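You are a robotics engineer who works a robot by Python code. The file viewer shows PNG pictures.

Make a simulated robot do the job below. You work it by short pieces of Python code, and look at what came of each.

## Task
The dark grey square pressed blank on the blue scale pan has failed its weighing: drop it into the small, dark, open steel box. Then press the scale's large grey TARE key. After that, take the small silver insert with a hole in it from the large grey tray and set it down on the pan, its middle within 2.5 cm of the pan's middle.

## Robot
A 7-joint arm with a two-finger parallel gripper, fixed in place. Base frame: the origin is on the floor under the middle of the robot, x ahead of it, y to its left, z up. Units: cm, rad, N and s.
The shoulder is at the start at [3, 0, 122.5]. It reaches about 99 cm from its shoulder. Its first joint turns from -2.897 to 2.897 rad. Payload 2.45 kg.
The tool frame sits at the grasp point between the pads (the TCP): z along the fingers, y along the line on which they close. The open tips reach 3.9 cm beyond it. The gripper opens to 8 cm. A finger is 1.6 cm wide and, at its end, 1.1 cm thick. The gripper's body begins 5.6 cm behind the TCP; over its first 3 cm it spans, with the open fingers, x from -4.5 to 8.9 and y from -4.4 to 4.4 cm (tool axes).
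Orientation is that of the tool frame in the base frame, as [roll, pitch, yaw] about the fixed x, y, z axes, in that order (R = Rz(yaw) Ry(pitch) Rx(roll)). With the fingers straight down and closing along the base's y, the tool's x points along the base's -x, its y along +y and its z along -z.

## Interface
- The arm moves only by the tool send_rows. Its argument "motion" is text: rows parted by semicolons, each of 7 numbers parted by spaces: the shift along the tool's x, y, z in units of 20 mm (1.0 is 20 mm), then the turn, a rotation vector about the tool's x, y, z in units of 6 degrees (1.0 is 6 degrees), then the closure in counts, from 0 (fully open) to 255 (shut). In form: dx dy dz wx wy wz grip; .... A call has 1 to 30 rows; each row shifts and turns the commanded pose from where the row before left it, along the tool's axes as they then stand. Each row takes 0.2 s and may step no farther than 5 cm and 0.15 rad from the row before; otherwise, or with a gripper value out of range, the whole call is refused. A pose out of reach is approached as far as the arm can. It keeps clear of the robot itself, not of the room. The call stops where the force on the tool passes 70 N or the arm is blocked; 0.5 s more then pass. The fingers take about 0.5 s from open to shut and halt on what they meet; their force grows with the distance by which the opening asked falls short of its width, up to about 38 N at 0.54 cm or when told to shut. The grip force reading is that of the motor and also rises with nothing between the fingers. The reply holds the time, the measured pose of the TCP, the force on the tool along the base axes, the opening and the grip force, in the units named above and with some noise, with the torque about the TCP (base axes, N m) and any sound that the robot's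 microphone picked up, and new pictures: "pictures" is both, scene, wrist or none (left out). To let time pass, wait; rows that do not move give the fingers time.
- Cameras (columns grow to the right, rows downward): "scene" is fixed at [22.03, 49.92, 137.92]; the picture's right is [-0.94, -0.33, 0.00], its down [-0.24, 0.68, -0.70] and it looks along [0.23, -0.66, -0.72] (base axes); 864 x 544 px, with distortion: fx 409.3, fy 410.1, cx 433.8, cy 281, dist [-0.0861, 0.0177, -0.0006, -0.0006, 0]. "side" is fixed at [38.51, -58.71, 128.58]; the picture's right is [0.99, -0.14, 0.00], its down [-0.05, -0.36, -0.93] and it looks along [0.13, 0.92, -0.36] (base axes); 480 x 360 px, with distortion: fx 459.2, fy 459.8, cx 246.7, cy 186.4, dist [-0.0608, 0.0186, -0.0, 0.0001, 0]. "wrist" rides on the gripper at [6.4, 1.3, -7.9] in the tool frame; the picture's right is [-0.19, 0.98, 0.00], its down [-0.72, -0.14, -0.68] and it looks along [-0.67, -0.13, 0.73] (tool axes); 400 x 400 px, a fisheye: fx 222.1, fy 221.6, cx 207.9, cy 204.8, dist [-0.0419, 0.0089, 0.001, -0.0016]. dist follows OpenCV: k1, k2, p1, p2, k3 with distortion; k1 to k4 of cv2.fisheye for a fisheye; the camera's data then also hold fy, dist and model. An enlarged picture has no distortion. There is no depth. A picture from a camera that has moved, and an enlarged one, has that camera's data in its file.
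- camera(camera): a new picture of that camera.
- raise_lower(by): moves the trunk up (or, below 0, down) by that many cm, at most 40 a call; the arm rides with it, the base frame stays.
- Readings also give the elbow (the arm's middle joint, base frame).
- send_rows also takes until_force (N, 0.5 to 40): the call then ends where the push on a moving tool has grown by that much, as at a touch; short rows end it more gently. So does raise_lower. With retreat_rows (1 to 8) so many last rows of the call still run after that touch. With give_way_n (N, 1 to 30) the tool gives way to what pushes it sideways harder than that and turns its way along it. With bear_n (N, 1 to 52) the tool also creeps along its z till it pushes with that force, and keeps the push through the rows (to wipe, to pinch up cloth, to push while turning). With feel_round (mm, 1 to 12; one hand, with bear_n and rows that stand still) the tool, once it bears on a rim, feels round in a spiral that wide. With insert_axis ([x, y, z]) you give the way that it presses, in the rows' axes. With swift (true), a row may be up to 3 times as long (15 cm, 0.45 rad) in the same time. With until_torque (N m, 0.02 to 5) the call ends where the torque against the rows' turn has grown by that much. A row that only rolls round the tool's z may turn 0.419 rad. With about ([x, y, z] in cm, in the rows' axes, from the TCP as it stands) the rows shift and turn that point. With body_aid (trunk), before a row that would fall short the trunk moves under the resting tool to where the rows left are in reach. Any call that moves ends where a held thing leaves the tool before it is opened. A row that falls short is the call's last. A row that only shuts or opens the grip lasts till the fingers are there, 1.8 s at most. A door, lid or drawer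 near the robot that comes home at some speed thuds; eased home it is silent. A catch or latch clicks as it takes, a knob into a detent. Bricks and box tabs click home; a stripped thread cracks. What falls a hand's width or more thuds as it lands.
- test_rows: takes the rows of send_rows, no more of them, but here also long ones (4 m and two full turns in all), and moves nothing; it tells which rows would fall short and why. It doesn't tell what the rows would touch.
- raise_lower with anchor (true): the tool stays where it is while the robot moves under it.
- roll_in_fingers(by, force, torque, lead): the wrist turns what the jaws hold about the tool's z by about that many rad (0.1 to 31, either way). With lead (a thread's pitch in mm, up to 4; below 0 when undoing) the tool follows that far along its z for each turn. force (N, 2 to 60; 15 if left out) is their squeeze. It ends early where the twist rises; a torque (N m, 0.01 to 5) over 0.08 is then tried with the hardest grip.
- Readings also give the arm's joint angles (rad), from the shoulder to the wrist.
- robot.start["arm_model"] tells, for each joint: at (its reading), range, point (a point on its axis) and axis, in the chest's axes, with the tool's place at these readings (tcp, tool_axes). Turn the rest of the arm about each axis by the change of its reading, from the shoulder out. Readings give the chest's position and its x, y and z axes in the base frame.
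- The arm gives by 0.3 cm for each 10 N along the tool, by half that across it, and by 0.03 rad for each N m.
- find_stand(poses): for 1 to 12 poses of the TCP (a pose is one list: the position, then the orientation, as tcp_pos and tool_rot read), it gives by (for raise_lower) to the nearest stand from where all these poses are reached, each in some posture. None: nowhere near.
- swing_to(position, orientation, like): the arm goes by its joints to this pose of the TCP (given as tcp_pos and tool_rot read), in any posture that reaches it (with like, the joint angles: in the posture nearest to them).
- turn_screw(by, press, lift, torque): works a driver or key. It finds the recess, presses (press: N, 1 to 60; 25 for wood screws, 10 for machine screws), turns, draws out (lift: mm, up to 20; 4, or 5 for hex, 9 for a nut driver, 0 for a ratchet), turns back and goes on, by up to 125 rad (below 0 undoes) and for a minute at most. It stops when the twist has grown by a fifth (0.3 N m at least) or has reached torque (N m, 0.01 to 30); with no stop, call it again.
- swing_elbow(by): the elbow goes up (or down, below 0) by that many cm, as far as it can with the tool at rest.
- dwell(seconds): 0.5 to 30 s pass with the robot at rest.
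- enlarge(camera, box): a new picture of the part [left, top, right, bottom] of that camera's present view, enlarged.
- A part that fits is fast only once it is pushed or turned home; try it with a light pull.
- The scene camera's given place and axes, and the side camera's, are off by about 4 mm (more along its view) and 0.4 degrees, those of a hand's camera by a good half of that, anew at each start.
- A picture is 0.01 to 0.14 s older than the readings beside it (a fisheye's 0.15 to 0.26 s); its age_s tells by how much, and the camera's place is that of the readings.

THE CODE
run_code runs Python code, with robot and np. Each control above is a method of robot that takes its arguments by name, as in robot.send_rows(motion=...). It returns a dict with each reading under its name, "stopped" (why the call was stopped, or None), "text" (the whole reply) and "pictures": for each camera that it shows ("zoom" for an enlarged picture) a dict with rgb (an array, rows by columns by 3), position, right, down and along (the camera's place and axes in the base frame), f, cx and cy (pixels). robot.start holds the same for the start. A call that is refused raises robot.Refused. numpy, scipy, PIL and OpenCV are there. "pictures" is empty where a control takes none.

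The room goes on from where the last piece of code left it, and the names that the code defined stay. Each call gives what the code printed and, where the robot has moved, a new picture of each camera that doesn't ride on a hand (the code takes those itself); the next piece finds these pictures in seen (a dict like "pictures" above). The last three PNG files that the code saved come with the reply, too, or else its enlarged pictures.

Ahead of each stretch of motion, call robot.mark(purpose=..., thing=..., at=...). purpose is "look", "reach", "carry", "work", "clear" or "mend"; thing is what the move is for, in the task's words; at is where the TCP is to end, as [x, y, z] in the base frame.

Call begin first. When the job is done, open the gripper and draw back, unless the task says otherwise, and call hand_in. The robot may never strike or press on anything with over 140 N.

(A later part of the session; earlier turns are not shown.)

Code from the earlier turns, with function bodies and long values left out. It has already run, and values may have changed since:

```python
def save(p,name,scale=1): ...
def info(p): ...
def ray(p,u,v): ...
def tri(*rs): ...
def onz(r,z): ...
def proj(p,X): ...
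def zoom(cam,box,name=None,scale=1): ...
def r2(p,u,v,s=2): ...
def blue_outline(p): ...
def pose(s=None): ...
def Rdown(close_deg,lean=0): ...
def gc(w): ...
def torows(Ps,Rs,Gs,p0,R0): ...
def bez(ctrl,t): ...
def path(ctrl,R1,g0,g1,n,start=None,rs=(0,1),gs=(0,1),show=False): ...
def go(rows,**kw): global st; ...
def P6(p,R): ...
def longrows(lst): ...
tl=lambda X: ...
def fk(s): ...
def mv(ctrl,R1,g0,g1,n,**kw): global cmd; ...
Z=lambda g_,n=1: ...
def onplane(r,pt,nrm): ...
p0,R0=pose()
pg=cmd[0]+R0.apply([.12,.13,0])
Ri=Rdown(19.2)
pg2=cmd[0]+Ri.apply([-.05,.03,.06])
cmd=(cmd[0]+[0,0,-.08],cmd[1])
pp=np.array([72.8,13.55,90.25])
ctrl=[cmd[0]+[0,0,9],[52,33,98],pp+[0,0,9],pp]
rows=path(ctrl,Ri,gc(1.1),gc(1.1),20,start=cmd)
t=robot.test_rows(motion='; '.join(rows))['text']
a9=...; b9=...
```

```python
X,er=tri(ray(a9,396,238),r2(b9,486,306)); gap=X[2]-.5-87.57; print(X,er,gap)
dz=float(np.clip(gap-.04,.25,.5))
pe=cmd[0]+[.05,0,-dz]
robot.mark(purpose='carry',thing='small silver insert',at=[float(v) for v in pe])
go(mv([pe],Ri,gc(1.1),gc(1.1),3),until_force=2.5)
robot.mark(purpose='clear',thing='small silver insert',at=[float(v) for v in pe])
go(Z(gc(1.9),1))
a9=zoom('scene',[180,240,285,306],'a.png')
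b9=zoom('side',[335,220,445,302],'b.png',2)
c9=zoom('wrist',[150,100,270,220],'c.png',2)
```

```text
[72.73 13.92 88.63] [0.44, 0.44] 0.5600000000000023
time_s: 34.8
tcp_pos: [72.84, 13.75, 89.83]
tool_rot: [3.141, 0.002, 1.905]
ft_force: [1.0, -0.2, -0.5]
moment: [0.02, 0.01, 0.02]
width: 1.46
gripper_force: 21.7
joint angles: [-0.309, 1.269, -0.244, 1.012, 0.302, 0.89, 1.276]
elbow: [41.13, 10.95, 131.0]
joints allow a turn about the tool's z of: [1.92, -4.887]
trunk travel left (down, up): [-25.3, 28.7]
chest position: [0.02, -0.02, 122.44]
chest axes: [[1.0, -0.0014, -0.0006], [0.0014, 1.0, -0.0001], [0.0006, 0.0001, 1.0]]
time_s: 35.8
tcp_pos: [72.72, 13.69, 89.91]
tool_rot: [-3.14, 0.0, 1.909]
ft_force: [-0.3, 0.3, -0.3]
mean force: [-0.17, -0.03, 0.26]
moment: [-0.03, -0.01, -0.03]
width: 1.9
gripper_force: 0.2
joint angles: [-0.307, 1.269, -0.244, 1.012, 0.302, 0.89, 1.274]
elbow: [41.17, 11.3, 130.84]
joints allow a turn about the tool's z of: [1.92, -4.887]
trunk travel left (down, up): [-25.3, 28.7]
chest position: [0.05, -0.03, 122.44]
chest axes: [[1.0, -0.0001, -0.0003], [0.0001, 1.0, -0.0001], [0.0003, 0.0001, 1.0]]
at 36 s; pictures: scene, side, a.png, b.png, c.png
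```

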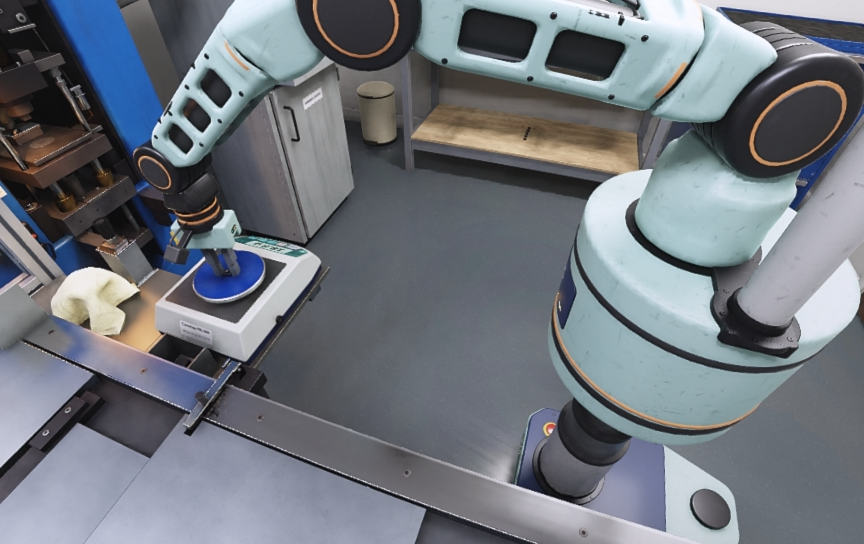

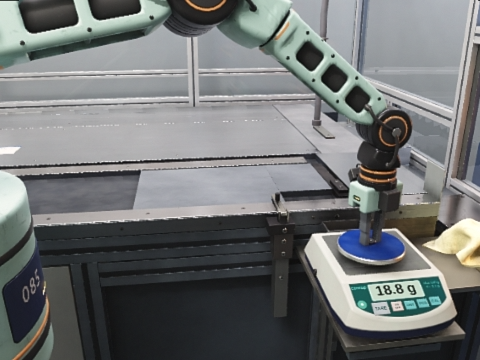

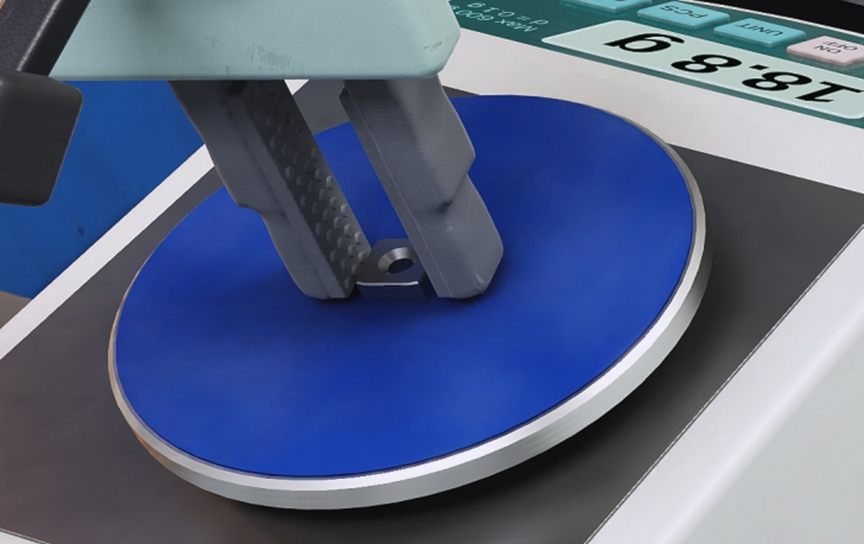

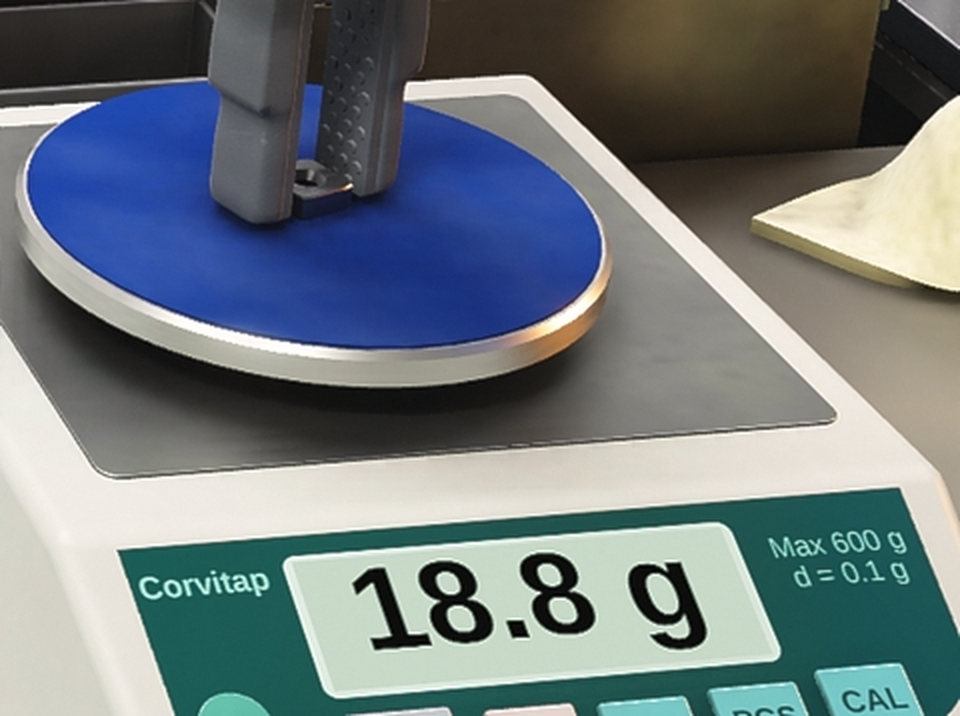

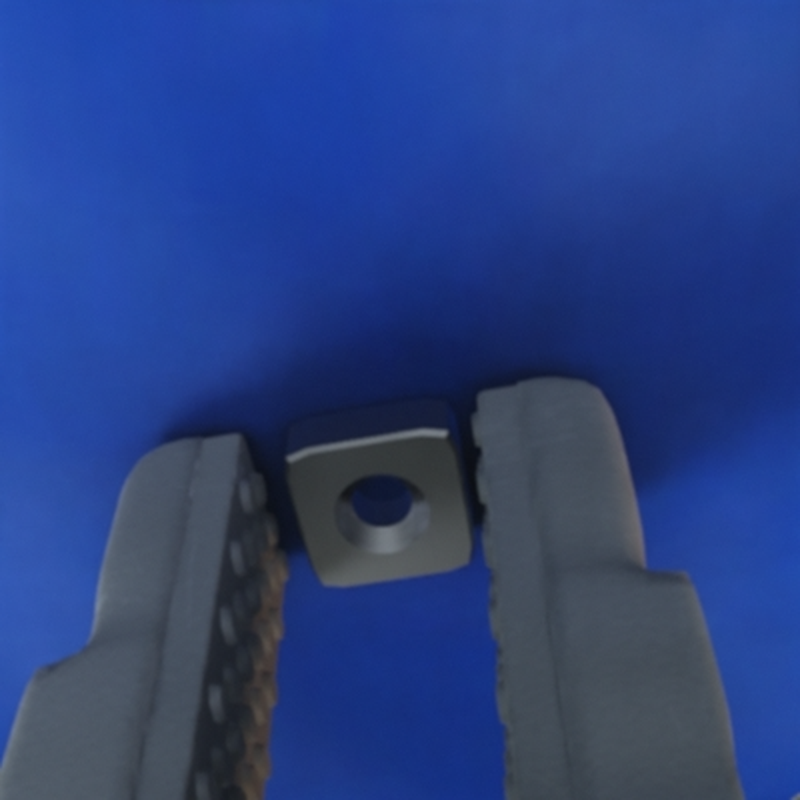

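```python
pf=np.array([66,12.5,106.])
robot.mark(purpose='clear',thing='small silver insert',at=[float(v) for v in pf])
go(mv([cmd[0]+[0,0,5],cmd[0]+[0,0,10],pf],Ri,gc(1.9),0,10,gs=(.3,.8)))
aF=zoom('scene',[180,240,285,306],'a.png')
bF=zoom('side',[290,200,470,350],'b.png',2)
sF=zoom('scene',[130,215,340,405],'c.png')
```

```text
time_s: 38.4
tcp_pos: [66.01, 12.41, 106.03]
tool_rot: [-3.139, 0.0, 1.91]
ft_force: [0.8, 0.6, -0.6]
moment: [-0.03, -0.01, 0.02]
width: 8.0
gripper_force: 0.1
joint angles: [-0.372, 0.846, -0.281, 1.422, 0.264, 0.913, 1.251]
elbow: [34.31, 10.82, 146.25]
joints allow a turn about the tool's z of: [2.094, -5.061]
trunk travel left (down, up): [-25.3, 28.7]
chest position: [0.04, -0.02, 122.44]
chest axes: [[1.0, -0.0002, -0.0003], [0.0002, 1.0, -0.0001], [0.0003, 0.0001, 1.0]]
at 38 s; pictures: scene, side, a.png, b.png, c.png
```

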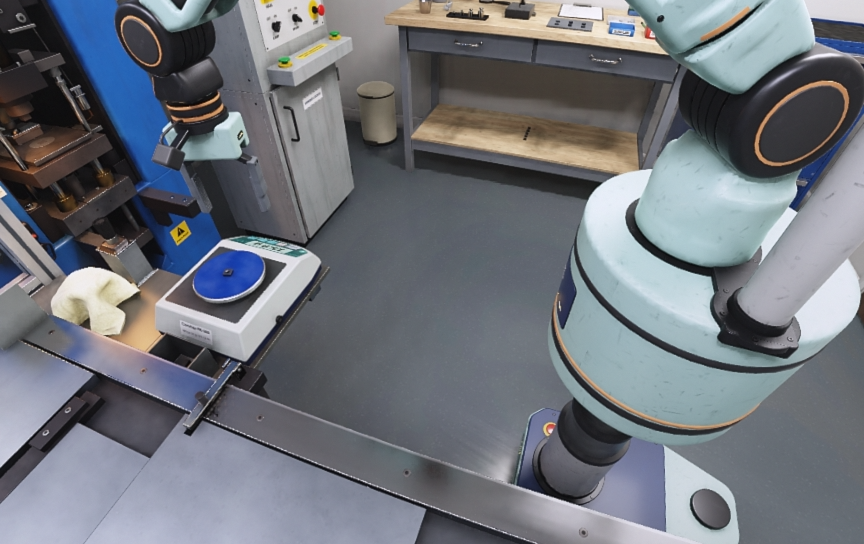

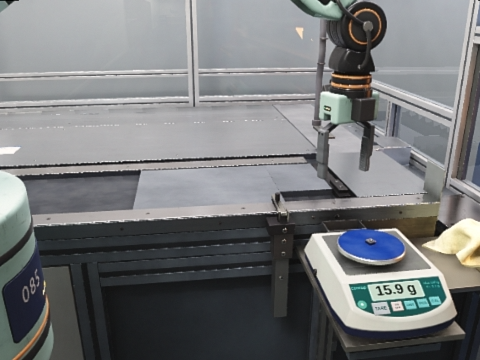

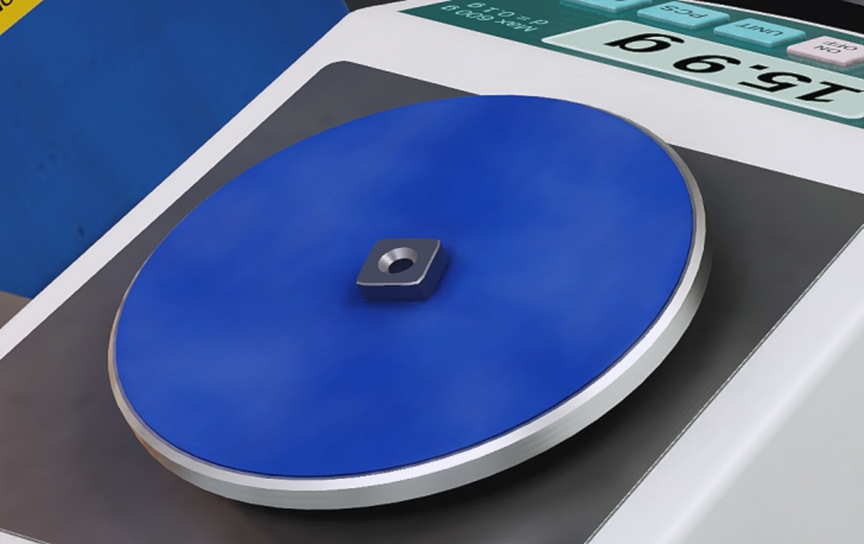

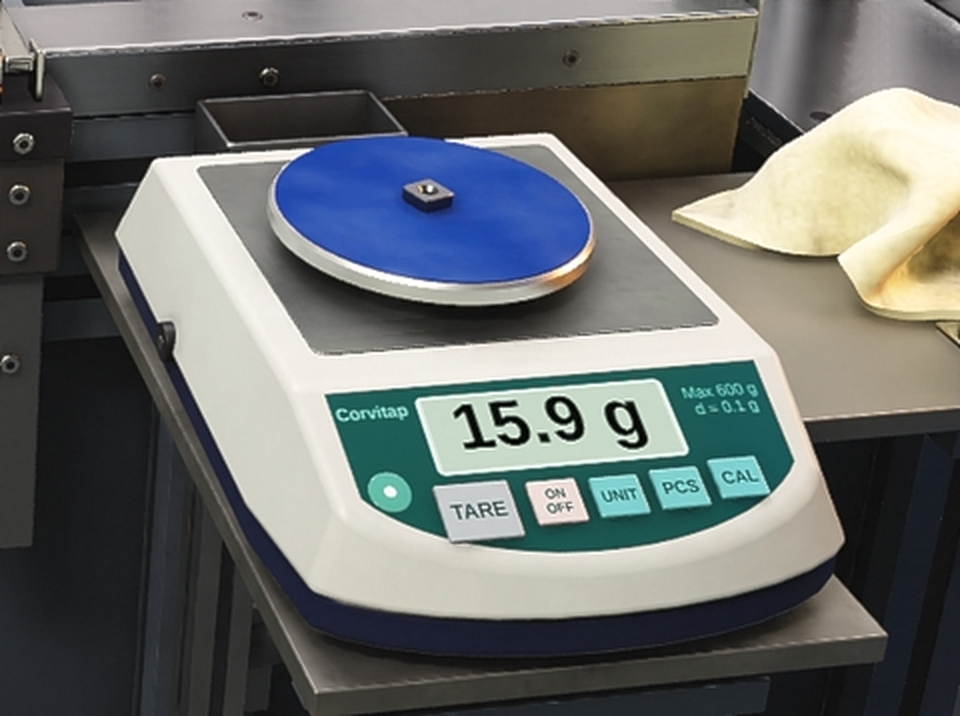

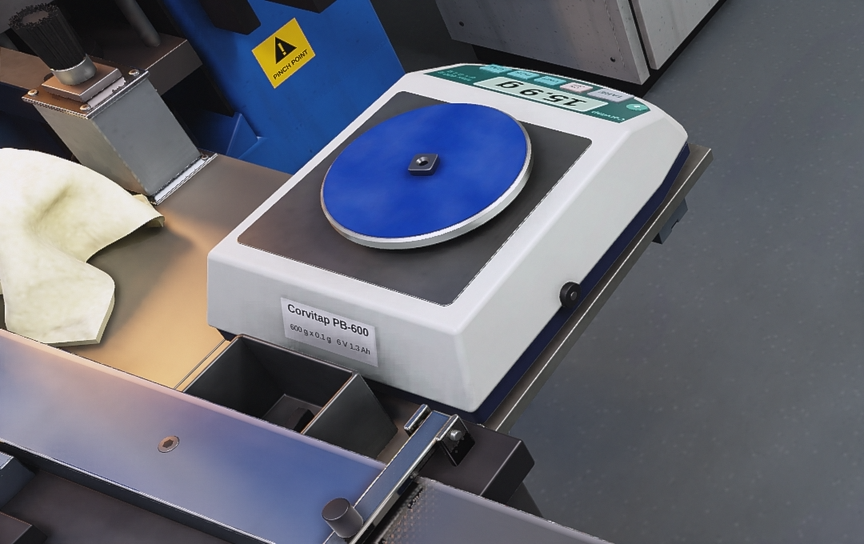

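```python
Xc=onz(ray(aF,398,261),88.0);print(Xc,np.linalg.norm(Xc[:2]-[73.46,13.75]))
Xc=onz(r2(bF,428,189),88.0);print(Xc,np.linalg.norm(Xc[:2]-[72.29,13.21]))
```

```text
[73.47 13.86 88.  ] 0.1104536101718725
[72.35 13.65 88.  ] 0.4440720662234882
at 38 s; pictures: none, as the robot has not moved
```

Request:
hand_in()

```text
Handed in.
```

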